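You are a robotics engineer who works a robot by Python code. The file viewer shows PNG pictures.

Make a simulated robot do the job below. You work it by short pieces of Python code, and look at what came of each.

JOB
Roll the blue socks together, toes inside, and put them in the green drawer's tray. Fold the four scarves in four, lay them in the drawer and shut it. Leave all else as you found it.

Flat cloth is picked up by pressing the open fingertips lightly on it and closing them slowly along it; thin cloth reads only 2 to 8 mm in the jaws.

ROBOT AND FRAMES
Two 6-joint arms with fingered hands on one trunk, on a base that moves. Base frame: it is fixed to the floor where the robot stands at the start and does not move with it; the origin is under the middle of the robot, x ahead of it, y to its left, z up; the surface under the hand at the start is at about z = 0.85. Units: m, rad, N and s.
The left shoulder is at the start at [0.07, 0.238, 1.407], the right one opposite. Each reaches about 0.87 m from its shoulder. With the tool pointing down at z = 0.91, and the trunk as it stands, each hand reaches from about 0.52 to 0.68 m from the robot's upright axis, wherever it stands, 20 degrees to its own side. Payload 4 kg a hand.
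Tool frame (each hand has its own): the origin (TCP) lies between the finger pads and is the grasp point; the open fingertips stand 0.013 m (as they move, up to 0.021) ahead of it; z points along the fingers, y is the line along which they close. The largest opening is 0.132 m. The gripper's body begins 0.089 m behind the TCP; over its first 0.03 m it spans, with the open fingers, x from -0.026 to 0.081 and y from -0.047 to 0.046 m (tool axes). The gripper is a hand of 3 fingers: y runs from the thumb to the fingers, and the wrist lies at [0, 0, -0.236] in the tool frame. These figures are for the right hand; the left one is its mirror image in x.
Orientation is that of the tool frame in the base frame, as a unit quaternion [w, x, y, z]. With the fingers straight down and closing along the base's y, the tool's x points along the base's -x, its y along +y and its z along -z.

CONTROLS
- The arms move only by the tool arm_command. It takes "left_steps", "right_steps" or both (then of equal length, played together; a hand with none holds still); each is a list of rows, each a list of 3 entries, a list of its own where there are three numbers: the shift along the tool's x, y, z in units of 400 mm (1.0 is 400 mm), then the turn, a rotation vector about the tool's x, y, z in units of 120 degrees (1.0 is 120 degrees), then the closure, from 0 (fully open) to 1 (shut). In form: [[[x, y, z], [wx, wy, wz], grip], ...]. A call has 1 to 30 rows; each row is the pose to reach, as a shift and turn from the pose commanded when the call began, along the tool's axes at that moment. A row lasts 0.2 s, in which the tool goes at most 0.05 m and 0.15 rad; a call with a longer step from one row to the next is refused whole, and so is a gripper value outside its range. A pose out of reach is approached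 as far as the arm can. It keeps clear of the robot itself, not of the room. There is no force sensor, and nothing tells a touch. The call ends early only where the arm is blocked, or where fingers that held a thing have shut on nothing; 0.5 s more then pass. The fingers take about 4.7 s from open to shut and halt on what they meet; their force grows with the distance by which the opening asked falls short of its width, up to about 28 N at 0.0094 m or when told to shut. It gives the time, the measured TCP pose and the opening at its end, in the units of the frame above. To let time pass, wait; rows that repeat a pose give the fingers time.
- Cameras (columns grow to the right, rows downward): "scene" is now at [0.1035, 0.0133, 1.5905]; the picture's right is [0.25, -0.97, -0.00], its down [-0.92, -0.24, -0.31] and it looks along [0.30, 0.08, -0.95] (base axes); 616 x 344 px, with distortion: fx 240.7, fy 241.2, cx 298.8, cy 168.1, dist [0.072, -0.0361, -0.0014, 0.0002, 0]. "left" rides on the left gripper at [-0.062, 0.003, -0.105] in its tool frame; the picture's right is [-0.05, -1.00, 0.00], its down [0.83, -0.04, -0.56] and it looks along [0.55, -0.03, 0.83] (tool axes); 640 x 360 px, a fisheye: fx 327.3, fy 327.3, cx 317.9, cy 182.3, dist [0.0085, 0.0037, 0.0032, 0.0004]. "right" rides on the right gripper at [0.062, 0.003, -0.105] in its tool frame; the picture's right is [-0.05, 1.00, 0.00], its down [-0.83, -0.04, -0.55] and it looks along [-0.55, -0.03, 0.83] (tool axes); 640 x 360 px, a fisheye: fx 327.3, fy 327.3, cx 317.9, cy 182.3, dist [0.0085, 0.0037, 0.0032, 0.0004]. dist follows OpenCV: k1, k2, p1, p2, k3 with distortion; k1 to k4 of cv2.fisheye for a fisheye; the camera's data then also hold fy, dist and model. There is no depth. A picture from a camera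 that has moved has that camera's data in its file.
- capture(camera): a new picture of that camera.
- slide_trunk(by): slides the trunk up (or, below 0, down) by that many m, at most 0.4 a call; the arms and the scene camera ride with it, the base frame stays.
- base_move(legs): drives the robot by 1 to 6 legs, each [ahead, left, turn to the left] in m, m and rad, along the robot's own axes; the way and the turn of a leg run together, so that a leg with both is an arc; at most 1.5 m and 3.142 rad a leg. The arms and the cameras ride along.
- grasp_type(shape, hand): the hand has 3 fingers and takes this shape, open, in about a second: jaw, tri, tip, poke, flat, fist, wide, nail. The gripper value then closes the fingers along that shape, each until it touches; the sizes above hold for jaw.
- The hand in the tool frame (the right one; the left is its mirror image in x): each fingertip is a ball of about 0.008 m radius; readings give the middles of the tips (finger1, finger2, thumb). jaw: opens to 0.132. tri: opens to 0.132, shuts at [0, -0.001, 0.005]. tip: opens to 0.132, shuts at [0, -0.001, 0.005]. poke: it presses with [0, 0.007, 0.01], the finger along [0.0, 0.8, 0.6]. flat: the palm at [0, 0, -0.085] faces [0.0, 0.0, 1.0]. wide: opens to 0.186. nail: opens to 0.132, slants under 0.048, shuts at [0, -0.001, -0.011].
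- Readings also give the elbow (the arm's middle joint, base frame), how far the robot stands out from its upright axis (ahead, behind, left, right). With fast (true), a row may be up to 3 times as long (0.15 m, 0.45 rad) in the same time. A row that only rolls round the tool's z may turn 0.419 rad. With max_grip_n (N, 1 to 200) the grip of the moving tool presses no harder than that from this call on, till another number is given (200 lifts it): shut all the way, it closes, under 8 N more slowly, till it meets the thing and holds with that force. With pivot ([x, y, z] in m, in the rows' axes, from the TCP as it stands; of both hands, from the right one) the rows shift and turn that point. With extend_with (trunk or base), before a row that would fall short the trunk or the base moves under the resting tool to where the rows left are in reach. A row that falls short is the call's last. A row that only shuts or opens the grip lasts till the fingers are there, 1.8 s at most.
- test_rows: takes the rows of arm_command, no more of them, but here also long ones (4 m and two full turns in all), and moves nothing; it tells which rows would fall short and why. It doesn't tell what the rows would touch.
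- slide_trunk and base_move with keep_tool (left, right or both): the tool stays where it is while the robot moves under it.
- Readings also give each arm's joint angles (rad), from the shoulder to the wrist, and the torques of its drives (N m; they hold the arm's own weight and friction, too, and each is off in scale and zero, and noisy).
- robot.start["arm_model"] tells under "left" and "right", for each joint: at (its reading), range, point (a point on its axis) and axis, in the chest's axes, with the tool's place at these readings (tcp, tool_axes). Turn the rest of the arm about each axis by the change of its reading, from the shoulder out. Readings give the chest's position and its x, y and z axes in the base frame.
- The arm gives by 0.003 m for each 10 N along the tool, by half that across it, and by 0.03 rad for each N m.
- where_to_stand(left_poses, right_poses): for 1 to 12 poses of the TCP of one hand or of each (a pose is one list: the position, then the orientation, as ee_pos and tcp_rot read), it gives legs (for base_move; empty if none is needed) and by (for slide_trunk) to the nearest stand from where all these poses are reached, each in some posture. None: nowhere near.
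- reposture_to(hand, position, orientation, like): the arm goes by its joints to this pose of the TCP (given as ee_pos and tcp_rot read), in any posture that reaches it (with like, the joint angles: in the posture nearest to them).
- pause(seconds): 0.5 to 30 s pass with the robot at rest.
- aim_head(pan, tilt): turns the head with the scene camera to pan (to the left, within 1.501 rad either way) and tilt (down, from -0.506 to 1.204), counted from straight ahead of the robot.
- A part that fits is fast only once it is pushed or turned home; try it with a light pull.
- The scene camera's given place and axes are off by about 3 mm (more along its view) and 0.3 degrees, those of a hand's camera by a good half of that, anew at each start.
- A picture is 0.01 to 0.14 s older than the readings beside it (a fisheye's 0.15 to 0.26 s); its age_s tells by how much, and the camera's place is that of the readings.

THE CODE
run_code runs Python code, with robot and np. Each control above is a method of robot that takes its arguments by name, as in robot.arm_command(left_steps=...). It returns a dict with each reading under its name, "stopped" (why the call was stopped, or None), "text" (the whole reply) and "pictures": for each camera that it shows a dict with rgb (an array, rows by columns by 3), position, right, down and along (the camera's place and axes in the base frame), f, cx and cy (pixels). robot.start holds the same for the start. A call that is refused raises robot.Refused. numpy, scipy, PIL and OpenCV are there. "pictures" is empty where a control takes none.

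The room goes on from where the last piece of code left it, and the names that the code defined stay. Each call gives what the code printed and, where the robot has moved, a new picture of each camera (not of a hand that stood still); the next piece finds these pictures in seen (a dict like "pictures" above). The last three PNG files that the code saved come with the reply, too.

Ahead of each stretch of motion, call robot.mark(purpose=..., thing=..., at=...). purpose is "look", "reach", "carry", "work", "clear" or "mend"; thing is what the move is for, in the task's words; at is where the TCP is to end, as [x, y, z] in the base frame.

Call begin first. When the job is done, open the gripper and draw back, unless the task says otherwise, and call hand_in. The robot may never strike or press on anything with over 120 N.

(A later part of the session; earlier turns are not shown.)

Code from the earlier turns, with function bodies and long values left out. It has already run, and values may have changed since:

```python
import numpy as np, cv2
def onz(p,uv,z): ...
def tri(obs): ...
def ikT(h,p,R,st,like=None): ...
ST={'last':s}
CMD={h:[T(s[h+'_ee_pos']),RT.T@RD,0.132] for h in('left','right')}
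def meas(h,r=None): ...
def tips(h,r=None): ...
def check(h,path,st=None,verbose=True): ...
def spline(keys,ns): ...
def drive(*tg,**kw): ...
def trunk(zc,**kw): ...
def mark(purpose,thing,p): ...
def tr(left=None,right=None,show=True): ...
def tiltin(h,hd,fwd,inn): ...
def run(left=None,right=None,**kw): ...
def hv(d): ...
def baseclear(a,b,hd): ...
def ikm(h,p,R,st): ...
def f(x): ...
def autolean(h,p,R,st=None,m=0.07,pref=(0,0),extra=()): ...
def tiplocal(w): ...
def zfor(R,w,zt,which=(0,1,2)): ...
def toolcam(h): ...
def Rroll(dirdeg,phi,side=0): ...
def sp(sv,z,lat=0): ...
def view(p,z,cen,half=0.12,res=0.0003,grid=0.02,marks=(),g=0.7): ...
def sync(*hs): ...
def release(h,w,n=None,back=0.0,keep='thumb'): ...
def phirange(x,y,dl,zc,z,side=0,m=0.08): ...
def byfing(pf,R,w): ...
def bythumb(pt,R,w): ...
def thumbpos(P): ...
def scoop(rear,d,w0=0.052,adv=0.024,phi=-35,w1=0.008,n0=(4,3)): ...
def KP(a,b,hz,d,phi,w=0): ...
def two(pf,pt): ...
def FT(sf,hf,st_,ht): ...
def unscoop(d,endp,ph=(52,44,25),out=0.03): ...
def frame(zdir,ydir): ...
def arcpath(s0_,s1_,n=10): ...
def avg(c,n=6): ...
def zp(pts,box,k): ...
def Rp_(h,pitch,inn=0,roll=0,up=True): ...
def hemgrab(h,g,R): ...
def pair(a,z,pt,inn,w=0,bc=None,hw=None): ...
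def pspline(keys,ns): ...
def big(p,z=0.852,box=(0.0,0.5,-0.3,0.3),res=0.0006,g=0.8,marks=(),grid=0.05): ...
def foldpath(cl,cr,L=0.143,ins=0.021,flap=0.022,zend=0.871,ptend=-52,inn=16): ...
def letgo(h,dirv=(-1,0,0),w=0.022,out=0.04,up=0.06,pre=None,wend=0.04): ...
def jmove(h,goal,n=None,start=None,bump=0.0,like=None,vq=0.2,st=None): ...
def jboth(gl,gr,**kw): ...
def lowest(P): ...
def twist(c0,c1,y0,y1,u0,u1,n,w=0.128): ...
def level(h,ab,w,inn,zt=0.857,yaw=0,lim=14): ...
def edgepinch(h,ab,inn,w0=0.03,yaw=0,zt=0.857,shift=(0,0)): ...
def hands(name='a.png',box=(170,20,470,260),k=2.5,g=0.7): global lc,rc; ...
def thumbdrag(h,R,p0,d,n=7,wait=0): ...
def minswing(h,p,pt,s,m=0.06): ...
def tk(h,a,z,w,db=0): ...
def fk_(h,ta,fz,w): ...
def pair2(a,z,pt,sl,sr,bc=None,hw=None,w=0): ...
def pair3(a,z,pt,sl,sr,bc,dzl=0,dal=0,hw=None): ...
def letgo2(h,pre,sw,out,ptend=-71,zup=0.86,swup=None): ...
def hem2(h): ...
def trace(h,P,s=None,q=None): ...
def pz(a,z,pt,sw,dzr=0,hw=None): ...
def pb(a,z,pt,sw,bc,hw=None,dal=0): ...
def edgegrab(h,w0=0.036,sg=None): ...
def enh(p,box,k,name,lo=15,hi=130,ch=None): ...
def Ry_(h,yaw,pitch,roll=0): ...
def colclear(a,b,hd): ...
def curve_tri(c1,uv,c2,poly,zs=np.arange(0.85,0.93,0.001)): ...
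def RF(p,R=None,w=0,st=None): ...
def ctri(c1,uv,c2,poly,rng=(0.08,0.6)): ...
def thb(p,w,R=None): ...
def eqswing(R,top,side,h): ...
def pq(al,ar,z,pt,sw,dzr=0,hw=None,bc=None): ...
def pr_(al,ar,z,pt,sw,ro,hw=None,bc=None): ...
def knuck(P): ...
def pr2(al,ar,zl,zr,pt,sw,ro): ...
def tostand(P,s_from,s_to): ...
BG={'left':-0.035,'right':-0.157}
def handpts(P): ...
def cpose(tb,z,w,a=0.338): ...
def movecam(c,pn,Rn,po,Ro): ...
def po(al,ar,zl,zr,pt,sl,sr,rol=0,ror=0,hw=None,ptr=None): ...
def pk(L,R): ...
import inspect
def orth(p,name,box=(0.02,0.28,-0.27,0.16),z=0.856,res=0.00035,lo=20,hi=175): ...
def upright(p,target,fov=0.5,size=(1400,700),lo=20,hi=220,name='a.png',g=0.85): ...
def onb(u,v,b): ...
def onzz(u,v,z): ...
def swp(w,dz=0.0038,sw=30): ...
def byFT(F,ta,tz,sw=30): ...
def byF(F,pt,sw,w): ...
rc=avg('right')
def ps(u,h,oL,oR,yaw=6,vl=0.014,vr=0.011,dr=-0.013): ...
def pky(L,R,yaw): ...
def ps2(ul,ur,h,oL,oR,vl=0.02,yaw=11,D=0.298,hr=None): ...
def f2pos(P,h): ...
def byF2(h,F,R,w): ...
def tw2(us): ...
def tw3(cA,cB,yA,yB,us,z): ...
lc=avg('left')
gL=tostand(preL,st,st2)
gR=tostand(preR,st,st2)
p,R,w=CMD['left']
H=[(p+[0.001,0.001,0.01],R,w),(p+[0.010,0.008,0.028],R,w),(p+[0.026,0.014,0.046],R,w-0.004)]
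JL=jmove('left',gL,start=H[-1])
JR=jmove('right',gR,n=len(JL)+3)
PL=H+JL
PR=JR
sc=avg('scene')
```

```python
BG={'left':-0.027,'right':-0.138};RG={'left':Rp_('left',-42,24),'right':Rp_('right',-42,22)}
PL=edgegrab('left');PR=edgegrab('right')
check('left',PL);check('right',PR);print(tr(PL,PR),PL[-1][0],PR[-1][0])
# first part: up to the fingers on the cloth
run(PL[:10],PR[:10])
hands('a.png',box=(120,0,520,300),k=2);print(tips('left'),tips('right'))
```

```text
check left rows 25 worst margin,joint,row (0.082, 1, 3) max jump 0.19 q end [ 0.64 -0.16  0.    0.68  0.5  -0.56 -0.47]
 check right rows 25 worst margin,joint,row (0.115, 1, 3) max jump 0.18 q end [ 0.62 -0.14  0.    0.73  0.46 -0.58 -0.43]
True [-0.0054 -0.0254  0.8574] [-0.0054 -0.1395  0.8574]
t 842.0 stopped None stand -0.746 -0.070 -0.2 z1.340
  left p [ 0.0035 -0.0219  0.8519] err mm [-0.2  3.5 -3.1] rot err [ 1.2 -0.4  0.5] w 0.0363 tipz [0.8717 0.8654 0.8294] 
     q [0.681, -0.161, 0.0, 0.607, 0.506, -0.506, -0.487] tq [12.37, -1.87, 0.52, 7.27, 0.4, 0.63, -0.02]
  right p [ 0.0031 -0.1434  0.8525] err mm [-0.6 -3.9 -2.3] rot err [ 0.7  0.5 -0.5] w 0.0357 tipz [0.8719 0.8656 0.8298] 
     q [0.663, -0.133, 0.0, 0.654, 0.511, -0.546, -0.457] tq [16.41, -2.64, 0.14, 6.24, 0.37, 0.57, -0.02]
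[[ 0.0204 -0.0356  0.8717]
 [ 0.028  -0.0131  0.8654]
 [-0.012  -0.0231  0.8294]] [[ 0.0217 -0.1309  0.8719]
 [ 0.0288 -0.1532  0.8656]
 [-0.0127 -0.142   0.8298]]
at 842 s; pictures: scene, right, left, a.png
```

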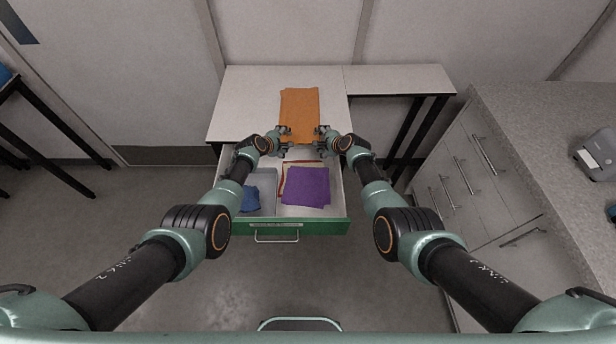

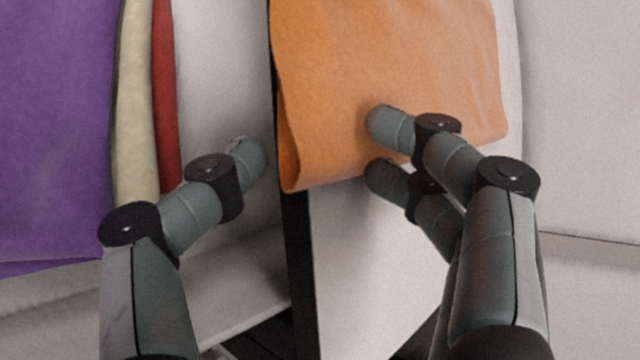

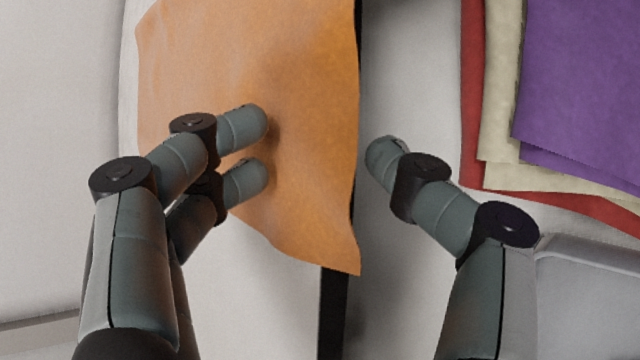

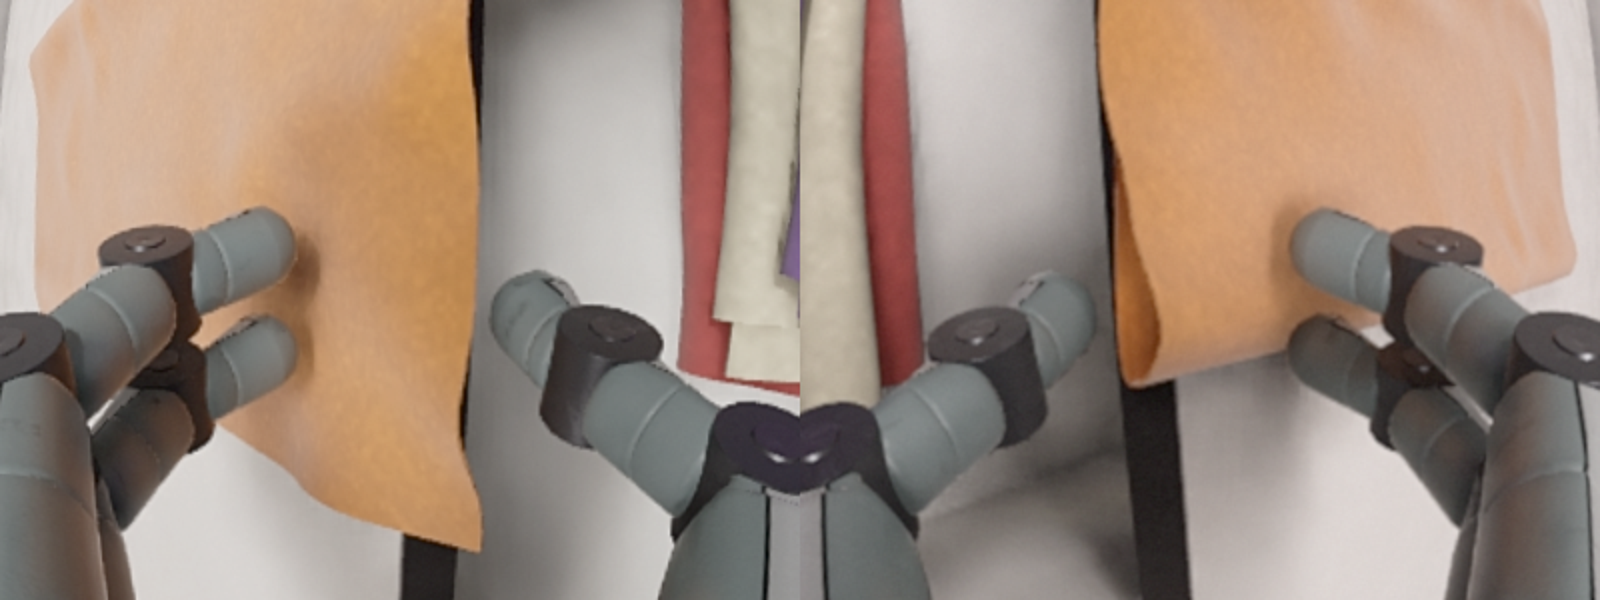

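```python
BG={'left':-0.032,'right':-0.131}
def eg2(h):
    P=[fk_(h,-0.011,0.874,0.036)];P[0]=(P[0][0]+[0,(0.004 if h=='left' else -0.006),0],P[0][1],P[0][2])
    P+=[fk_(h,-0.011,0.873,0.036),fk_(h,-0.0105,0.865,0.036),fk_(h,-0.010,0.859,0.036),fk_(h,-0.010,0.8585,0.036)]
    P+=[fk_(h,-0.010,0.8585,w) for w in np.linspace(0.036,0.014,7)[1:]]
    return P
PL=eg2('left');PR=eg2('right')
check('left',PL);check('right',PR)
run(PL,PR)
hands('a.png',box=(120,0,520,300),k=2);print(tips('left'),tips('right'))
```

```text
check left rows 11 worst margin,joint,row (0.119, 3, 4) max jump 0.08 q end [ 0.67 -0.17  0.    0.62  0.52 -0.52 -0.49]
 check right rows 11 worst margin,joint,row (0.206, 3, 4) max jump 0.07 q end [ 0.65 -0.15  0.    0.67  0.47 -0.54 -0.44]
t 844.7 stopped None stand -0.748 -0.070 -0.2 z1.340
  left p [-0.0029 -0.0271  0.8533] err mm [-0.2  3.3 -0.4] rot err [ 1.3 -0.7  0.5] w 0.0137 tipz [0.8606 0.8579 0.8489] 
     q [0.648, -0.173, 0.0, 0.661, 0.469, -0.518, -0.459] tq [9.66, -1.62, 0.62, 5.63, -0.14, 0.14, 0.12]
  right p [-0.0042 -0.1361  0.8517] err mm [-1.5 -3.6 -1.8] rot err [ 0.6  0.8 -0.5] w 0.0136 tipz [0.861  0.8577 0.8404] 
     q [0.637, -0.147, 0.0, 0.693, 0.471, -0.559, -0.424] tq [14.67, -2.53, 0.29, 5.52, 0.32, 0.31, -0.02]
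[[ 0.0002 -0.0388  0.8606]
 [ 0.0115 -0.0178  0.8579]
 [-0.007  -0.0265  0.8489]] [[ 0.0053 -0.1227  0.861 ]
 [ 0.0138 -0.1457  0.8577]
 [-0.0114 -0.1352  0.8404]]
at 846 s; pictures: scene, right, left, a.png
```

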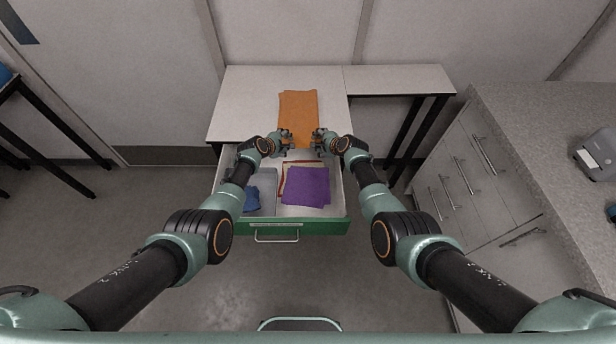

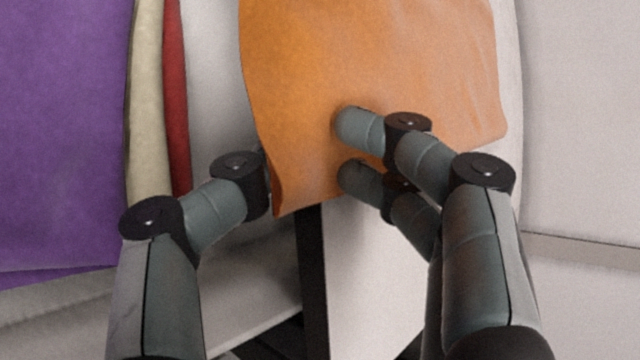

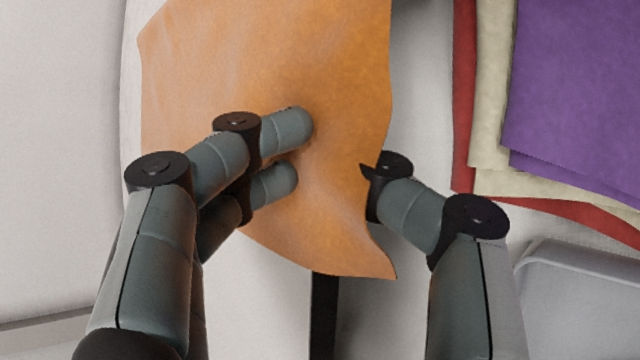

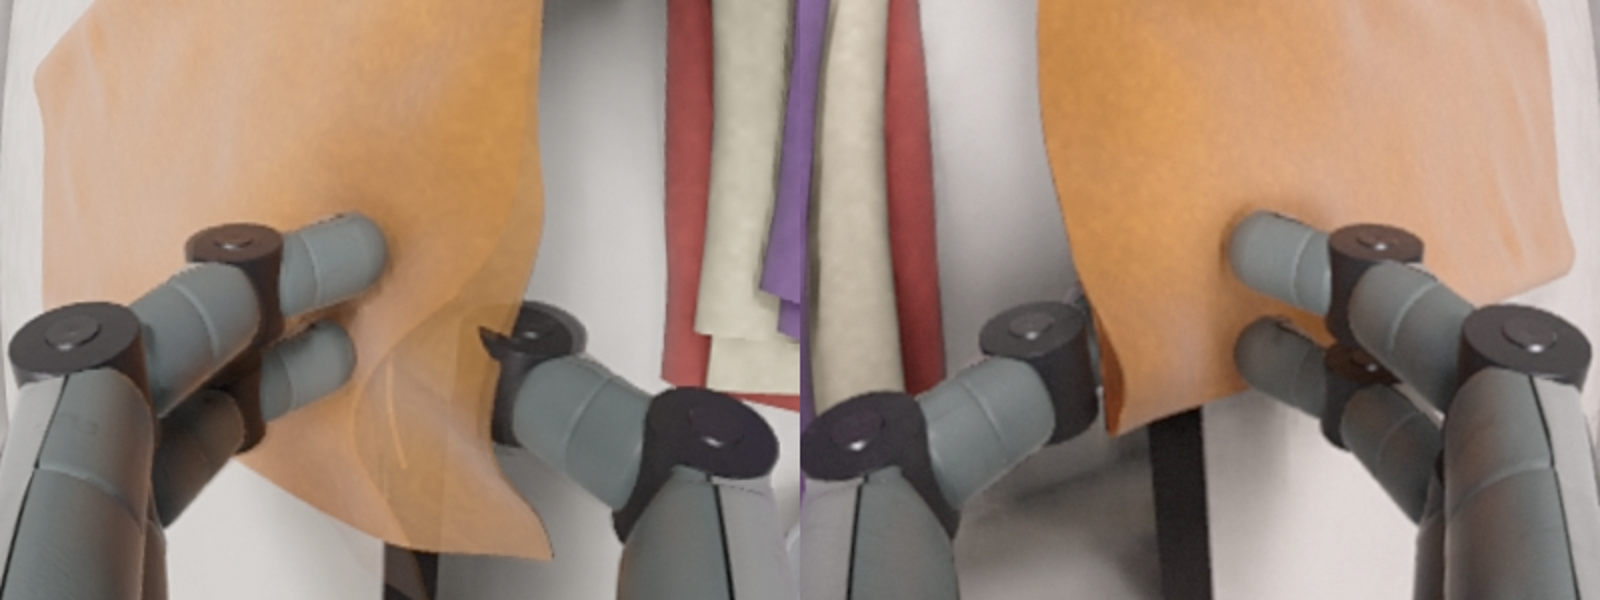

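```python
lc=avg('left');rc=avg('right')
enh(lc,(200,60,480,320),4,'a.png',lo=20,hi=230);enh(rc,(180,60,460,320),4,'b.png',lo=20,hi=230)
for h in('left','right'):
    p,R=meas(h);print((tips(h)-p)@R)
```

```text
[[-0.0117  0.0076  0.0022]
 [ 0.0117  0.0129  0.0035]
 [ 0.0004 -0.0061 -0.0004]]
[[ 0.0123  0.0131  0.0057]
 [-0.0121  0.0168  0.005 ]
 [-0.0002 -0.0132  0.0025]]
at 846 s; pictures: a.png, b.png
```

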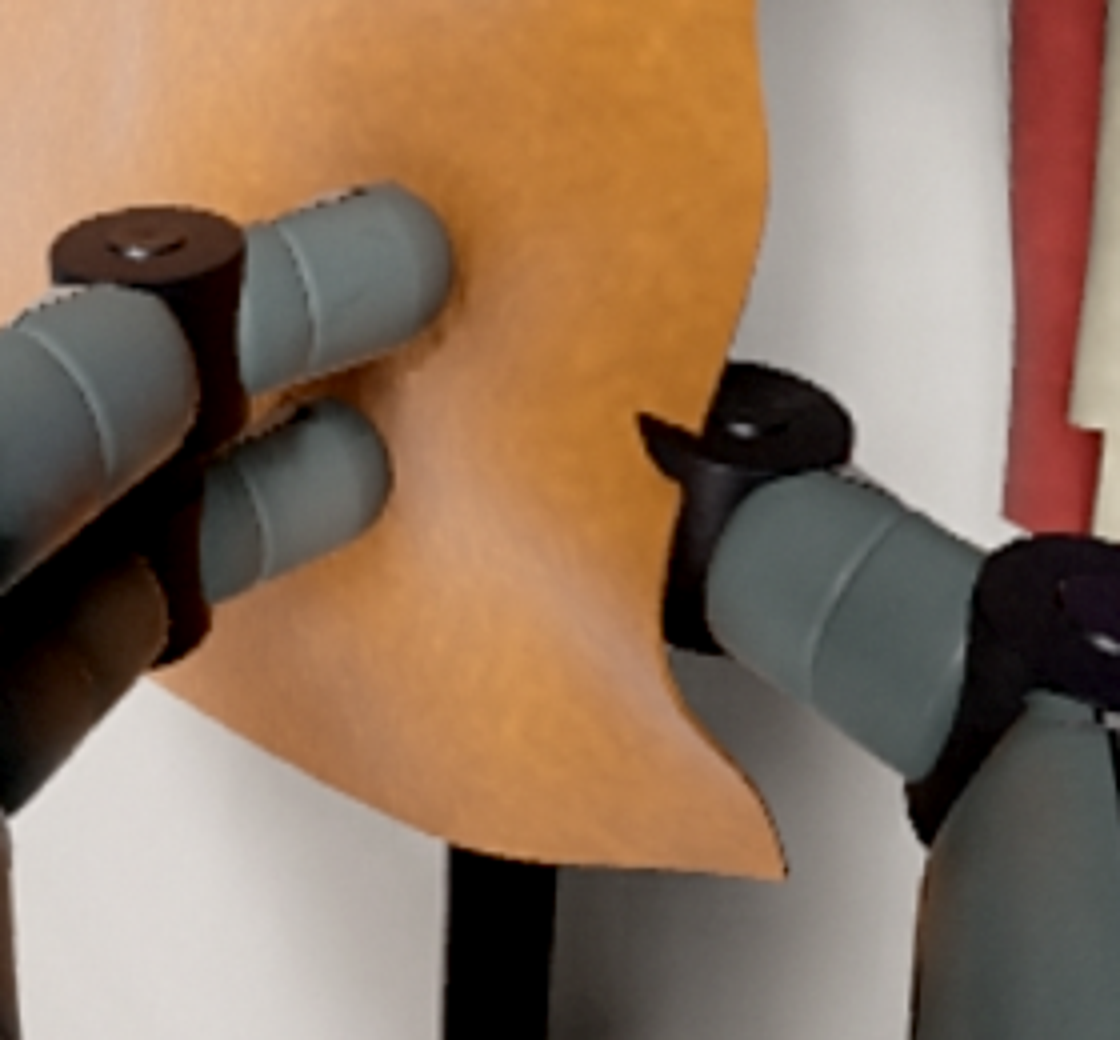

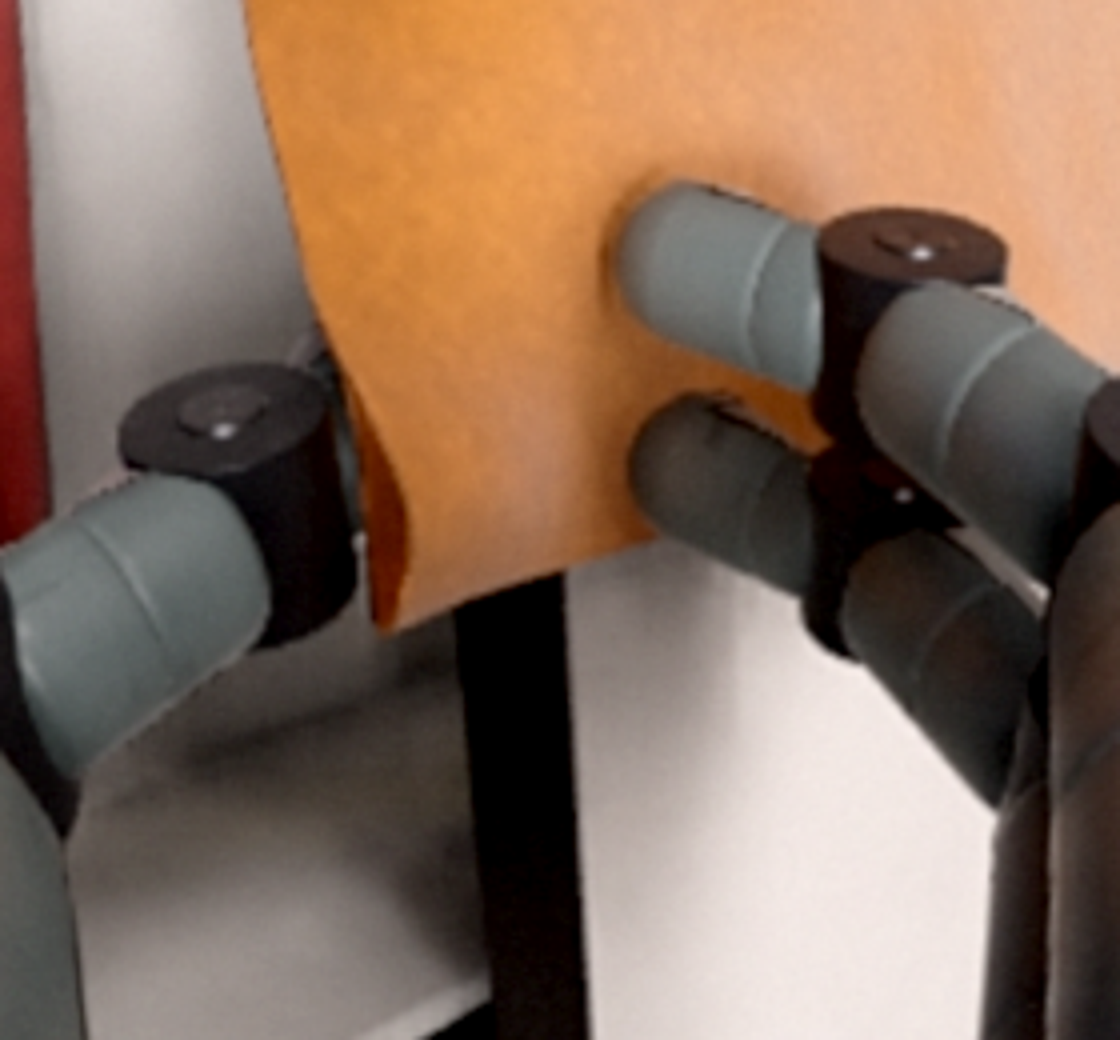

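```python
BC=-0.0815;HW=0.051
def fin(h):
    P=spline([CMD[h],tk(h,-0.010,0.851,0.0)],[3]);return P+[P[-1]]*2
PL=fin('left');PR=fin('right')
K=[pair2(-0.008,0.90,-44,26,22),pair2(-0.012,1.0,-48,31,25)]
LL=spline([PL[-1]]+[k[0] for k in K],[4,5]);LR=spline([PR[-1]]+[k[1] for k in K],[4,5])
check('left',PL+LL);check('right',PR+LR)
K2=[pair2(-0.035,1.085,-55,33,26),pair2(-0.075,1.115,-61,36,29)]
L2=spline([LL[-1]]+[k[0] for k in K2],[5,4]);R2=spline([LR[-1]]+[k[1] for k in K2],[5,4])
check('left',LL+L2);check('right',LR+R2)
print(tr(PL+LL+L2,PR+LR+R2))
```

```text
check left rows 14 worst margin,joint,row (0.155, 1, 8) max jump 0.08 q end [ 0.65 -0.16  0.    1.14  0.43 -1.11 -0.21]
 check right rows 14 worst margin,joint,row (0.147, 1, 8) max jump 0.08 q end [ 0.63 -0.17  0.    1.2   0.3  -1.13 -0.15]
 check left rows 18 worst margin,joint,row (0.155, 1, 3) max jump 0.08 q end [ 0.73 -0.15  0.    1.45  0.48 -1.65  0.08]
 check right rows 18 worst margin,joint,row (0.147, 1, 3) max jump 0.08 q end [ 0.74 -0.17  0.    1.49  0.35 -1.7   0.08]
True
at 846 s; pictures: scene
```

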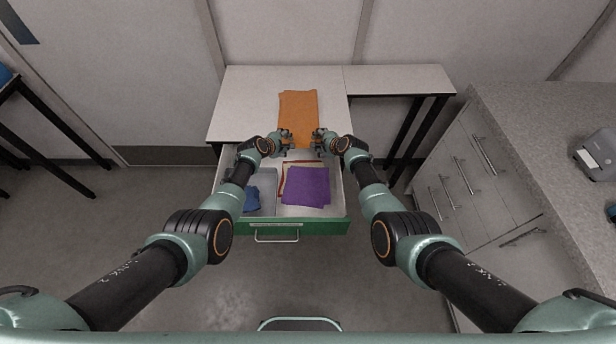

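```python
run(PL,PR)
mark('carry','orange scarf',(-0.075,-0.08,1.115))
run(LL,LR)
hands('a.png',box=(120,0,520,360),k=2)
sc=avg('scene');enh(sc,(230,70,370,220),6,'b.png',lo=10,hi=220)
```

```text
t 847.2 stopped None stand -0.747 -0.070 -0.2 z1.340
  left p [-0.0071 -0.0276  0.8574] err mm [ 0.3  2.8 -2. ] rot err [ 1.2 -0.6  0.5] w 0.0043 tipz [0.8634 0.8591 0.8519] 
     q [0.609, -0.178, 0.0, 0.742, 0.429, -0.559, -0.422] tq [9.91, -1.46, 0.37, 6.16, -0.18, 0.26, 0.07]
  right p [-0.0074 -0.136   0.8581] err mm [-0.  -3.5 -1.3] rot err [ 0.7  0.9 -0.5] w 0.0076 tipz [0.8653 0.8592 0.8545] 
     q [0.6, -0.15, 0.0, 0.775, 0.436, -0.6, -0.389] tq [13.52, -1.63, 0.35, 5.67, -0.09, 0.21, 0.06]
t 850.1 stopped None stand -0.745 -0.070 -0.2 z1.340
  left p [-0.0124 -0.0312  0.998 ] err mm [-0.4 -0.7 -2. ] rot err [ 1.3 -0.5  0.5] w 0.001 tipz [1.0042 0.9966 0.9928] 
     q [0.63, -0.171, 0.0, 1.187, 0.387, -1.115, -0.206] tq [12.16, -1.96, 0.36, 7.69, 0.16, 0.6, 0.04]
  right p [-0.0106 -0.1379  0.9977] err mm [ 1.4 -5.4 -2.3] rot err [ 0.6  0.8 -0.6] w 0.0062 tipz [1.0038 0.9966 0.9944] 
     q [0.628, -0.159, 0.0, 1.218, 0.309, -1.143, -0.134] tq [15.32, -1.56, 0.06, 6.83, 0.18, 0.63, -0.02]
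at 850 s; pictures: scene, right, left, a.png, b.png
```

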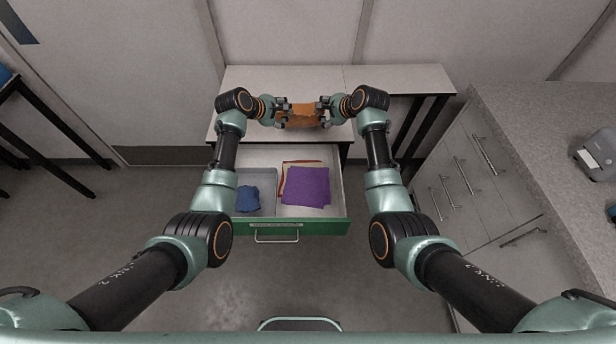

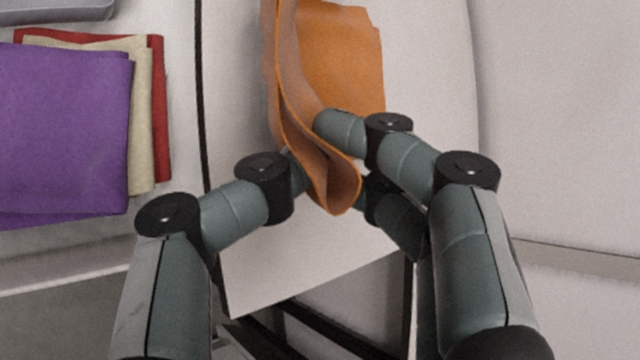

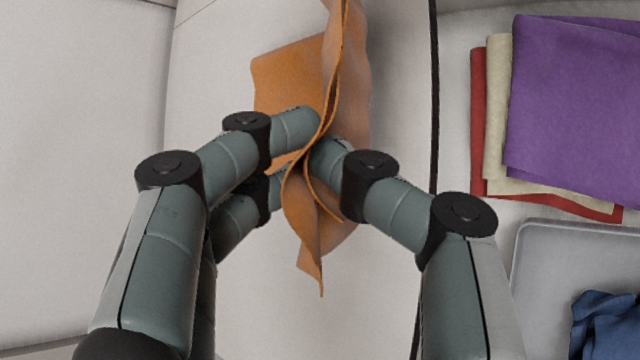

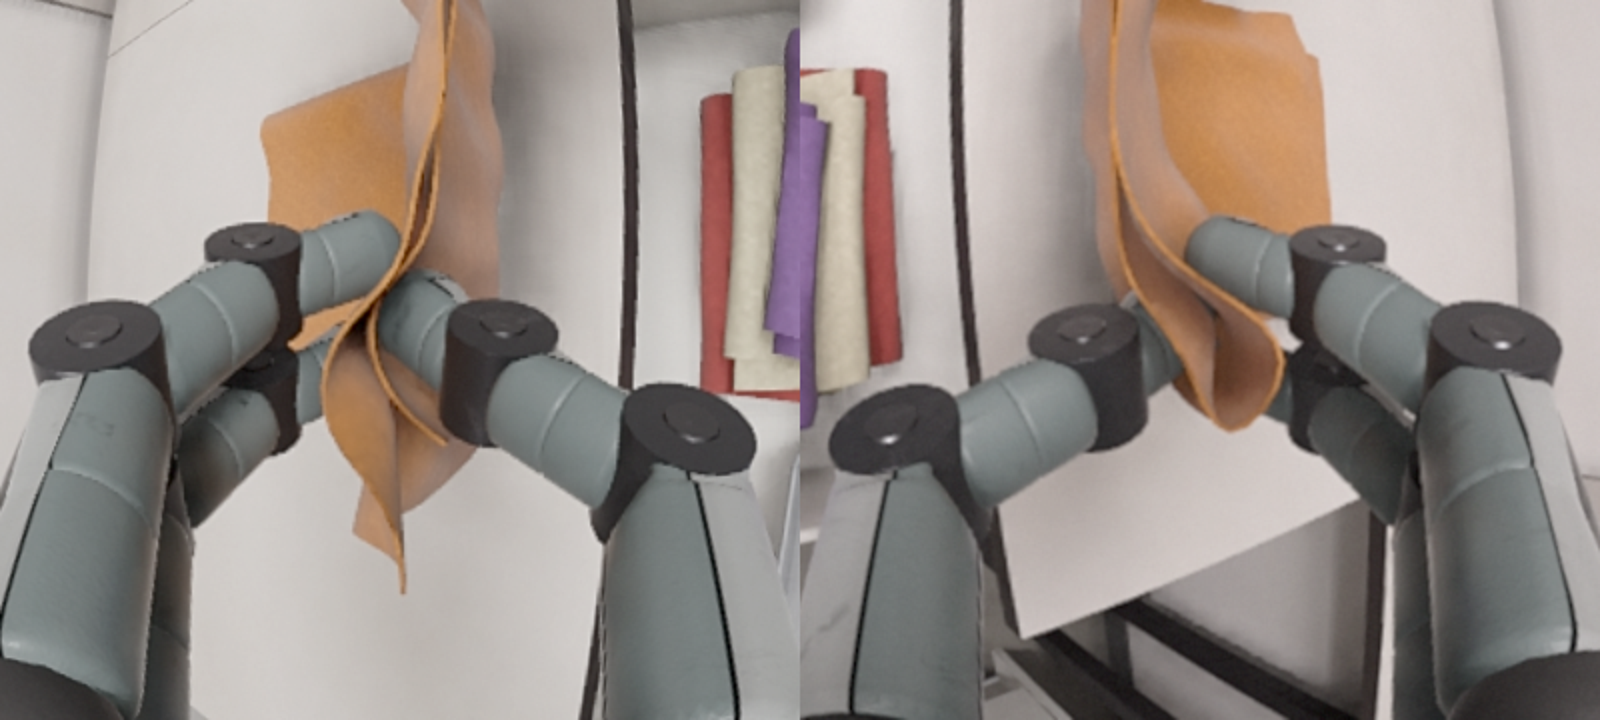

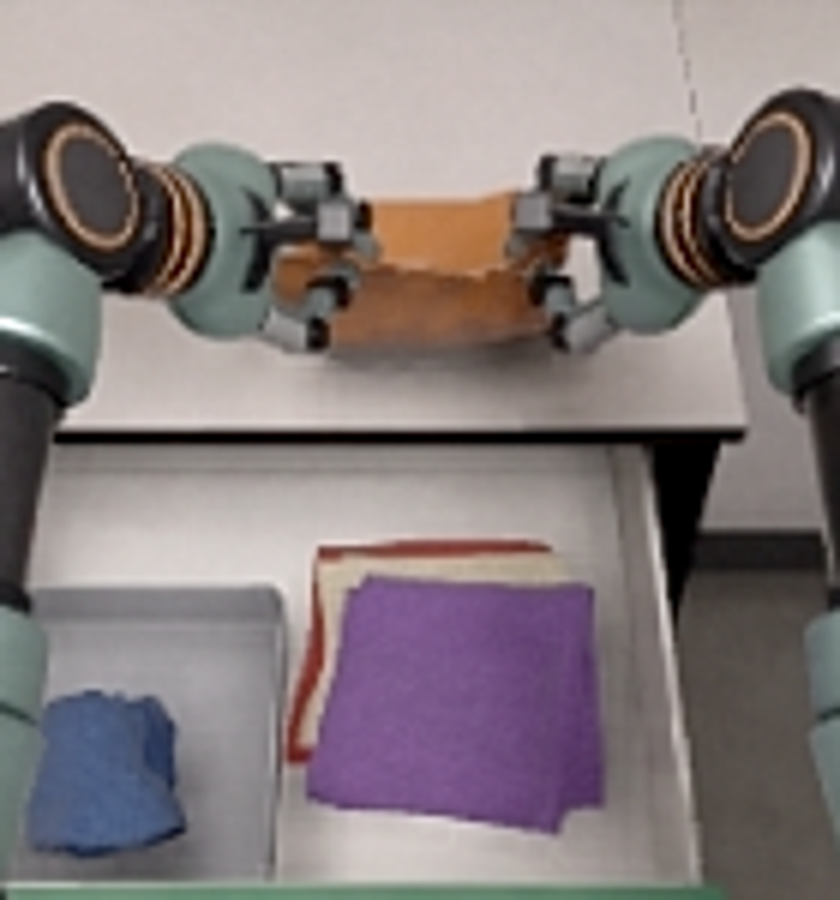

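```python
bc=-0.103
stL=(-0.815,-0.083,0,1.34)
KK=[(-0.145,1.115,-61,37,28),(-0.205,1.106,-63,42,30),(-0.243,1.068,-65,46,33),(-0.236,1.046,-63,45,33),(-0.212,1.040,-61,43,31),(-0.186,1.016,-58,40,29),(-0.142,0.978,-54,35,25),(-0.095,0.942,-50,30,20),(-0.062,0.930,-46,26,17),(-0.046,0.910,-42,22,14),(-0.060,0.882,-44,22,14),(-0.096,0.855,-52,24,15),(-0.128,0.824,-56,25,16),(-0.146,0.792,-57,25,16),(-0.169,0.780,-60,25,16)]
for k in KK:
    L,R=pair3(*k,bc);print(k,round(ikT('left',L[0],L[1],stL,like=np.array(ST['last']['left_joint angles']))[1],2),round(ikT('right',R[0],R[1],stL,like=np.array(ST['last']['right_joint angles']))[1],2))
K2=[pair2(-0.035,1.085,-55,33,26),pair2(-0.075,1.120,-61,37,28,bc=-0.088)]
L2=spline([CMD['left']]+[k[0] for k in K2],[5,4]);R2=spline([CMD['right']]+[k[1] for k in K2],[5,4])
run(L2,R2)
drive((-0.815,-0.083,0))
sc=avg('scene');enh(sc,(230,40,370,220),5,'b.png',lo=10,hi=220)
hands('a.png',box=(120,0,520,360),k=2)
```

```text
(-0.145, 1.115, -61, 37, 28) 0.22 0.25
(-0.205, 1.106, -63, 42, 30) 0.16 0.14
(-0.243, 1.068, -65, 46, 33) 0.13 0.1
(-0.236, 1.046, -63, 45, 33) 0.1 0.09
(-0.212, 1.04, -61, 43, 31) 0.11 0.08
(-0.186, 1.016, -58, 40, 29) 0.09 0.07
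(-0.142, 0.978, -54, 35, 25) 0.09 0.07
(-0.095, 0.942, -50, 30, 20) 0.13 0.1
(-0.062, 0.93, -46, 26, 17) 0.16 0.13
(-0.046, 0.91, -42, 22, 14) 0.14 0.13
(-0.06, 0.882, -44, 22, 14) 0.14 0.12
(-0.096, 0.855, -52, 24, 15) 0.13 0.1
(-0.128, 0.824, -56, 25, 16) 0.1 0.07
(-0.146, 0.792, -57, 25, 16) 0.09 0.06
(-0.169, 0.78, -60, 25, 16) 0.05 0.02
t 852.7 stopped None stand -0.745 -0.070 -0.2 z1.340
  left p [-0.0759 -0.041   1.1166] err mm [-0.9 -4.  -3.4] rot err [ 1.5 -0.6  0.5] w 0.0 tipz [1.1228 1.112  1.112 ] 
     q [0.721, -0.185, 0.0, 1.484, 0.438, -1.658, 0.079] tq [12.2, -1.6, 0.39, 6.63, 0.61, 0.63, -0.01]
  right p [-0.0717 -0.1446  1.1184] err mm [ 3.3 -5.6 -1.6] rot err [ 0.7  1.  -0.7] w 0.0057 tipz [1.1242 1.1138 1.1161] 
     q [0.75, -0.143, 0.0, 1.497, 0.363, -1.724, 0.11] tq [16.56, -1.81, 0.15, 5.59, 0.35, 0.53, -0.03]
t 854.6 stopped None stand -0.816 -0.083 0.0 z1.340
  left p [-0.1461 -0.0512  1.1173] err mm [-0.9 -4.  -3.4] rot err [ 1.5 -0.6  0.5] w 0.0 tipz [1.1235 1.1126 1.1127] 
     q [0.724, -0.183, 0.0, 1.478, 0.44, -1.658, 0.08] tq [12.23, -1.6, 0.62, 6.63, 0.63, 0.65, -0.05]
  right p [-0.1411 -0.1545  1.1185] err mm [ 3.4 -5.6 -1.6] rot err [ 0.7  1.  -0.7] w 0.0057 tipz [1.1243 1.1139 1.1162] 
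     q [0.752, -0.143, 0.0, 1.492, 0.363, -1.723, 0.11] tq [16.53, -1.43, 0.22, 5.79, 0.44, 0.55, -0.05]
at 858 s; pictures: scene, right, left, b.png, a.png
```

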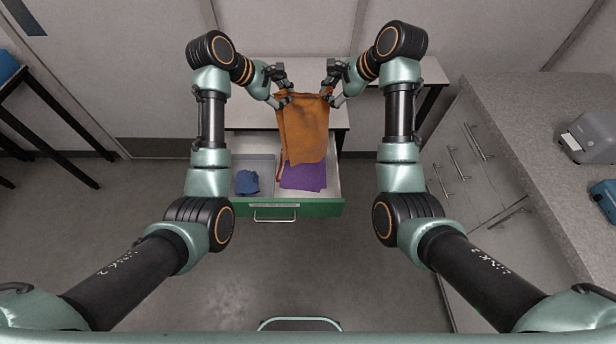

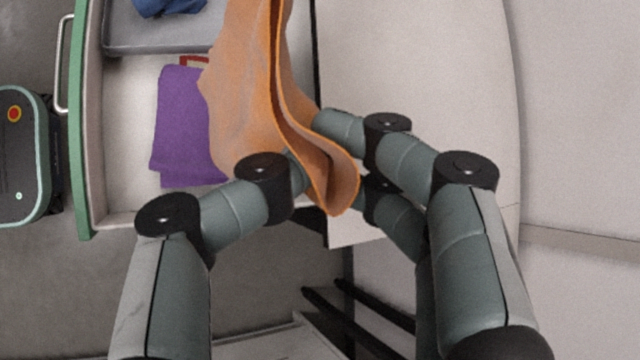

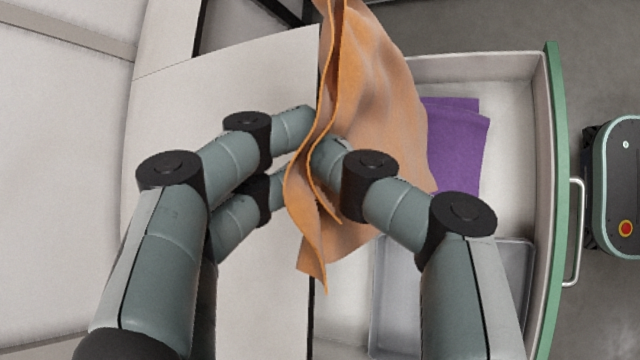

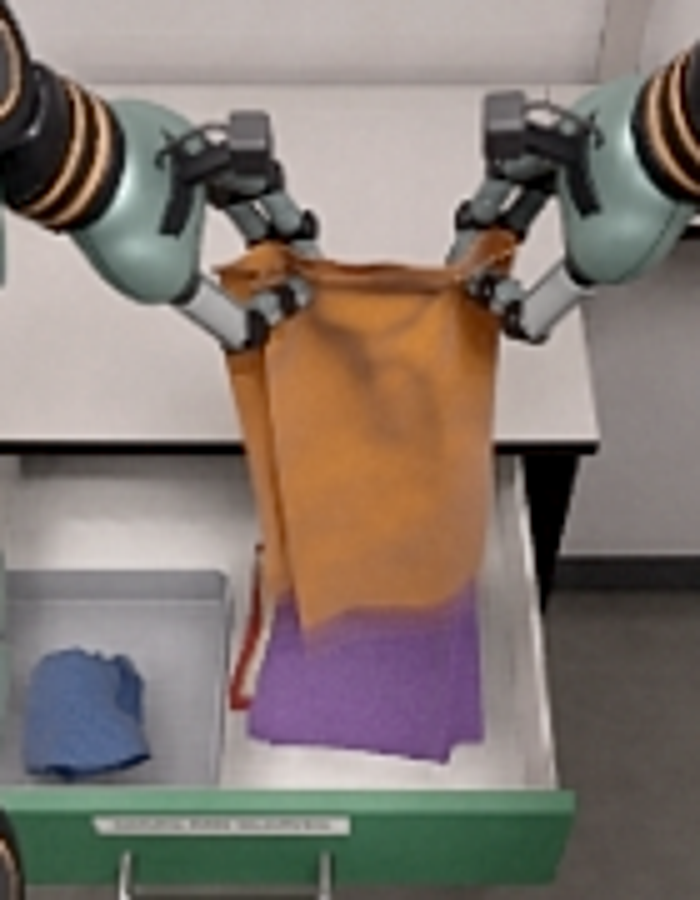

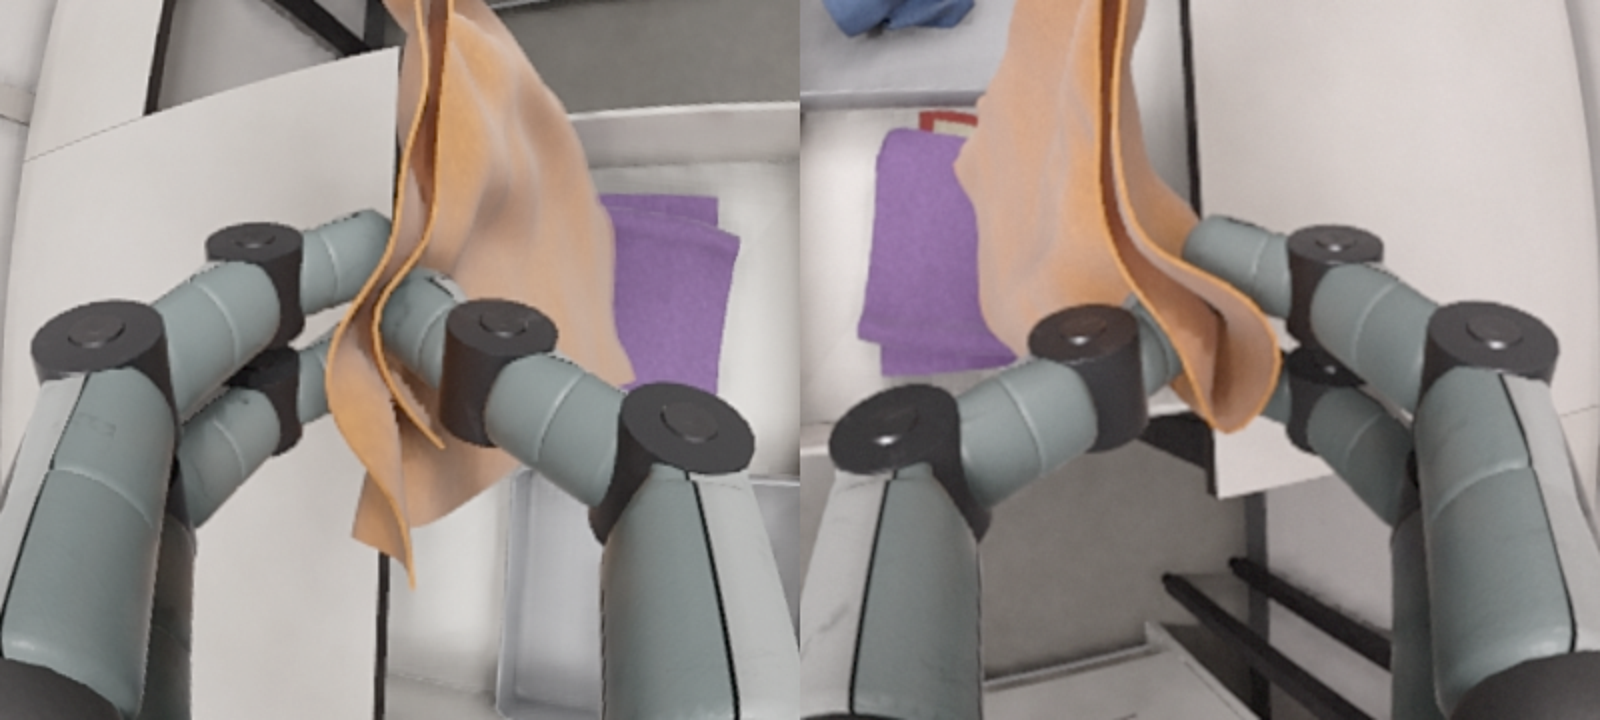

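```python
sc=avg('scene');lc=avg('left');rc=avg('right')
enh(sc,(260,120,350,210),10,'a.png',lo=10,hi=200)
enh(rc,(140,20,300,220),5,'b.png',lo=30,hi=230)
enh(lc,(340,40,520,280),4,'c.png',lo=30,hi=230)
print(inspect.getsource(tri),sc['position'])
```

```text
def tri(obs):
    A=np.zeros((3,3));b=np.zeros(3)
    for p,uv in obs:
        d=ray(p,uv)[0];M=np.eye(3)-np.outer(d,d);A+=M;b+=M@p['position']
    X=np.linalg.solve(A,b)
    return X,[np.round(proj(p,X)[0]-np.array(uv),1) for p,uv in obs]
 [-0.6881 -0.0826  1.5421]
at 858 s; pictures: a.png, b.png, c.png
```

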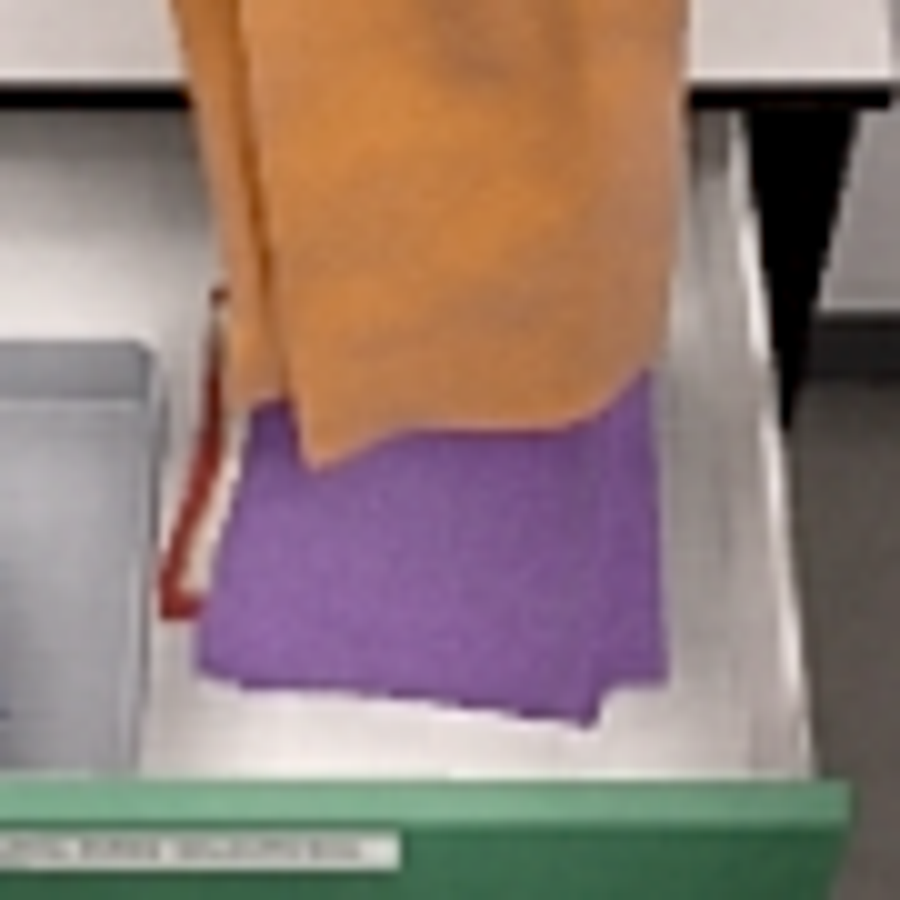

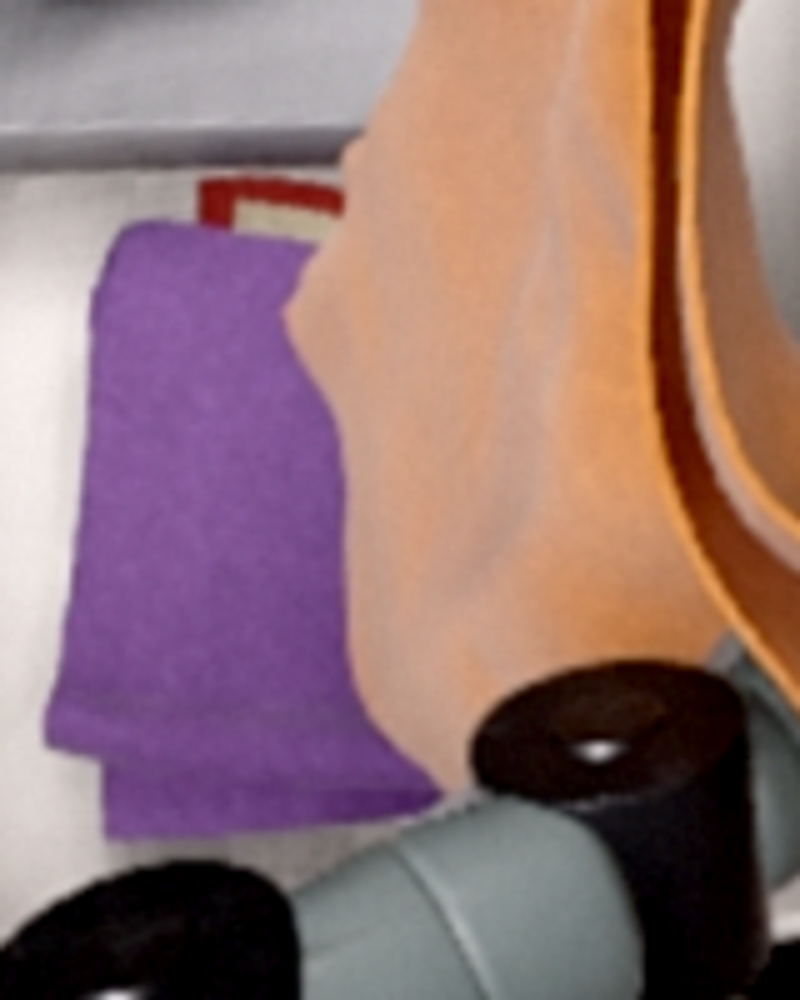

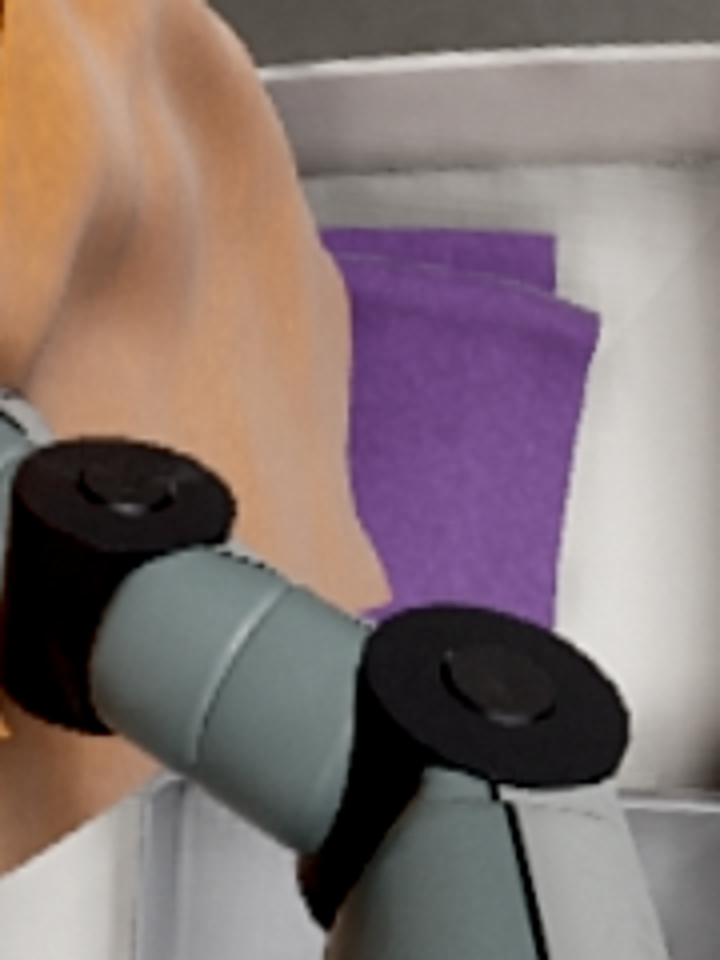

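```python
S=lambda u,v:(260+u/10-0.5,120+v/10-0.5);Rr=lambda u,v:(140+u/5-0.5,20+v/5-0.5);Ll=lambda u,v:(340+u/4-0.5,40+v/4-0.5)
print('inner corner',tri([(sc,S(312,472)),(rc,Rr(284,314)),(lc,Ll(391,603))]))
print('outer corner',tri([(sc,S(230,410)),(rc,Rr(345,152))]))
for uv,z in[((652,370),0.812),((590,422),0.812),((450,432),0.812)]: print(onz(sc,np.array([S(*uv)]),z))
print('purple',[np.round(onz(sc,np.array([S(*uv)]),z)[0],3) for uv,z in[((195,668),0.745),((595,728),0.75),((668,682),0.738),((160,615),0.735)]])
```

```text
inner corner (array([-0.1515, -0.049 ,  0.7976]), [array([-0.6, -0.1]), array([-0.2,  1.1]), array([ 0.1, -0.6])])
outer corner (array([-0.1403, -0.0167,  0.825 ]), [array([-1.1, -0.7]), array([-1.6,  3.6])])
[[-0.1141 -0.1817  0.812 ]]
[[-0.1391 -0.1568  0.812 ]]
[[-0.1438 -0.1036  0.812 ]]
purple [array([-0.207, -0.006,  0.745]), array([-0.236, -0.158,  0.75 ]), array([-0.209, -0.189,  0.738]), array([-0.177,  0.01 ,  0.735])]
at 858 s; pictures: none, as the robot has not moved
```

```python
print(CMD['left'][0],CMD['right'][0])
bc=-0.099
K=[pair3(-0.200,1.108,-63,42,30,bc,dzl=0.003),pair3(-0.236,1.074,-65,46,33,bc,dzl=0.005),pair3(-0.232,1.050,-63,45,33,bc,dzl=0.005),pair3(-0.208,1.040,-61,43,31,bc,dzl=0.005),pair3(-0.184,1.018,-58,40,29,bc,dzl=0.004)]
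PL,PR=pspline(K,[4,5,4,3,3])
check('left',PL);check('right',PR)
mark('carry','orange scarf: lay its end on the stack in the drawer',K[-1][0][0])
run(PL,PR)
sc=avg('scene');enh(sc,(255,110,355,210),9,'b.png',lo=10,hi=200)
hands('a.png',box=(120,0,520,360),k=2)
```

```text
[-0.1451 -0.0471  1.1207] [-0.1445 -0.1489  1.1201]
 check left rows 19 worst margin,joint,row (0.122, 1, 18) max jump 0.06 q end [ 0.46 -0.14  0.    1.55  0.56 -1.48 -0.08]
 check right rows 19 worst margin,joint,row (0.058, 1, 18) max jump 0.06 q end [ 0.44 -0.17  0.    1.64  0.34 -1.53 -0.04]
t 862.5 stopped None stand -0.815 -0.083 0.0 z1.340
  left p [-0.1833 -0.0499  1.0179] err mm [ 0.7 -1.9 -4.1] rot err [ 1.6 -0.5  0.7] w 0.0 tipz [1.0249 1.0136 1.0132] 
     q [0.445, -0.168, 0.0, 1.571, 0.504, -1.475, -0.084] tq [9.46, -2.56, 0.55, 7.8, 0.42, 0.48, 0.03]
  right p [-0.1824 -0.1538  1.017 ] err mm [ 1.6 -3.8 -1. ] rot err [ 0.6  0.9 -0.6] w 0.0057 tipz [1.0232 1.013  1.0145] 
     q [0.44, -0.157, 0.0, 1.641, 0.353, -1.536, -0.016] tq [12.66, -2.86, 0.17, 6.62, 0.24, 0.46, 0.02]
at 863 s; pictures: scene, right, left, b.png, a.png
```

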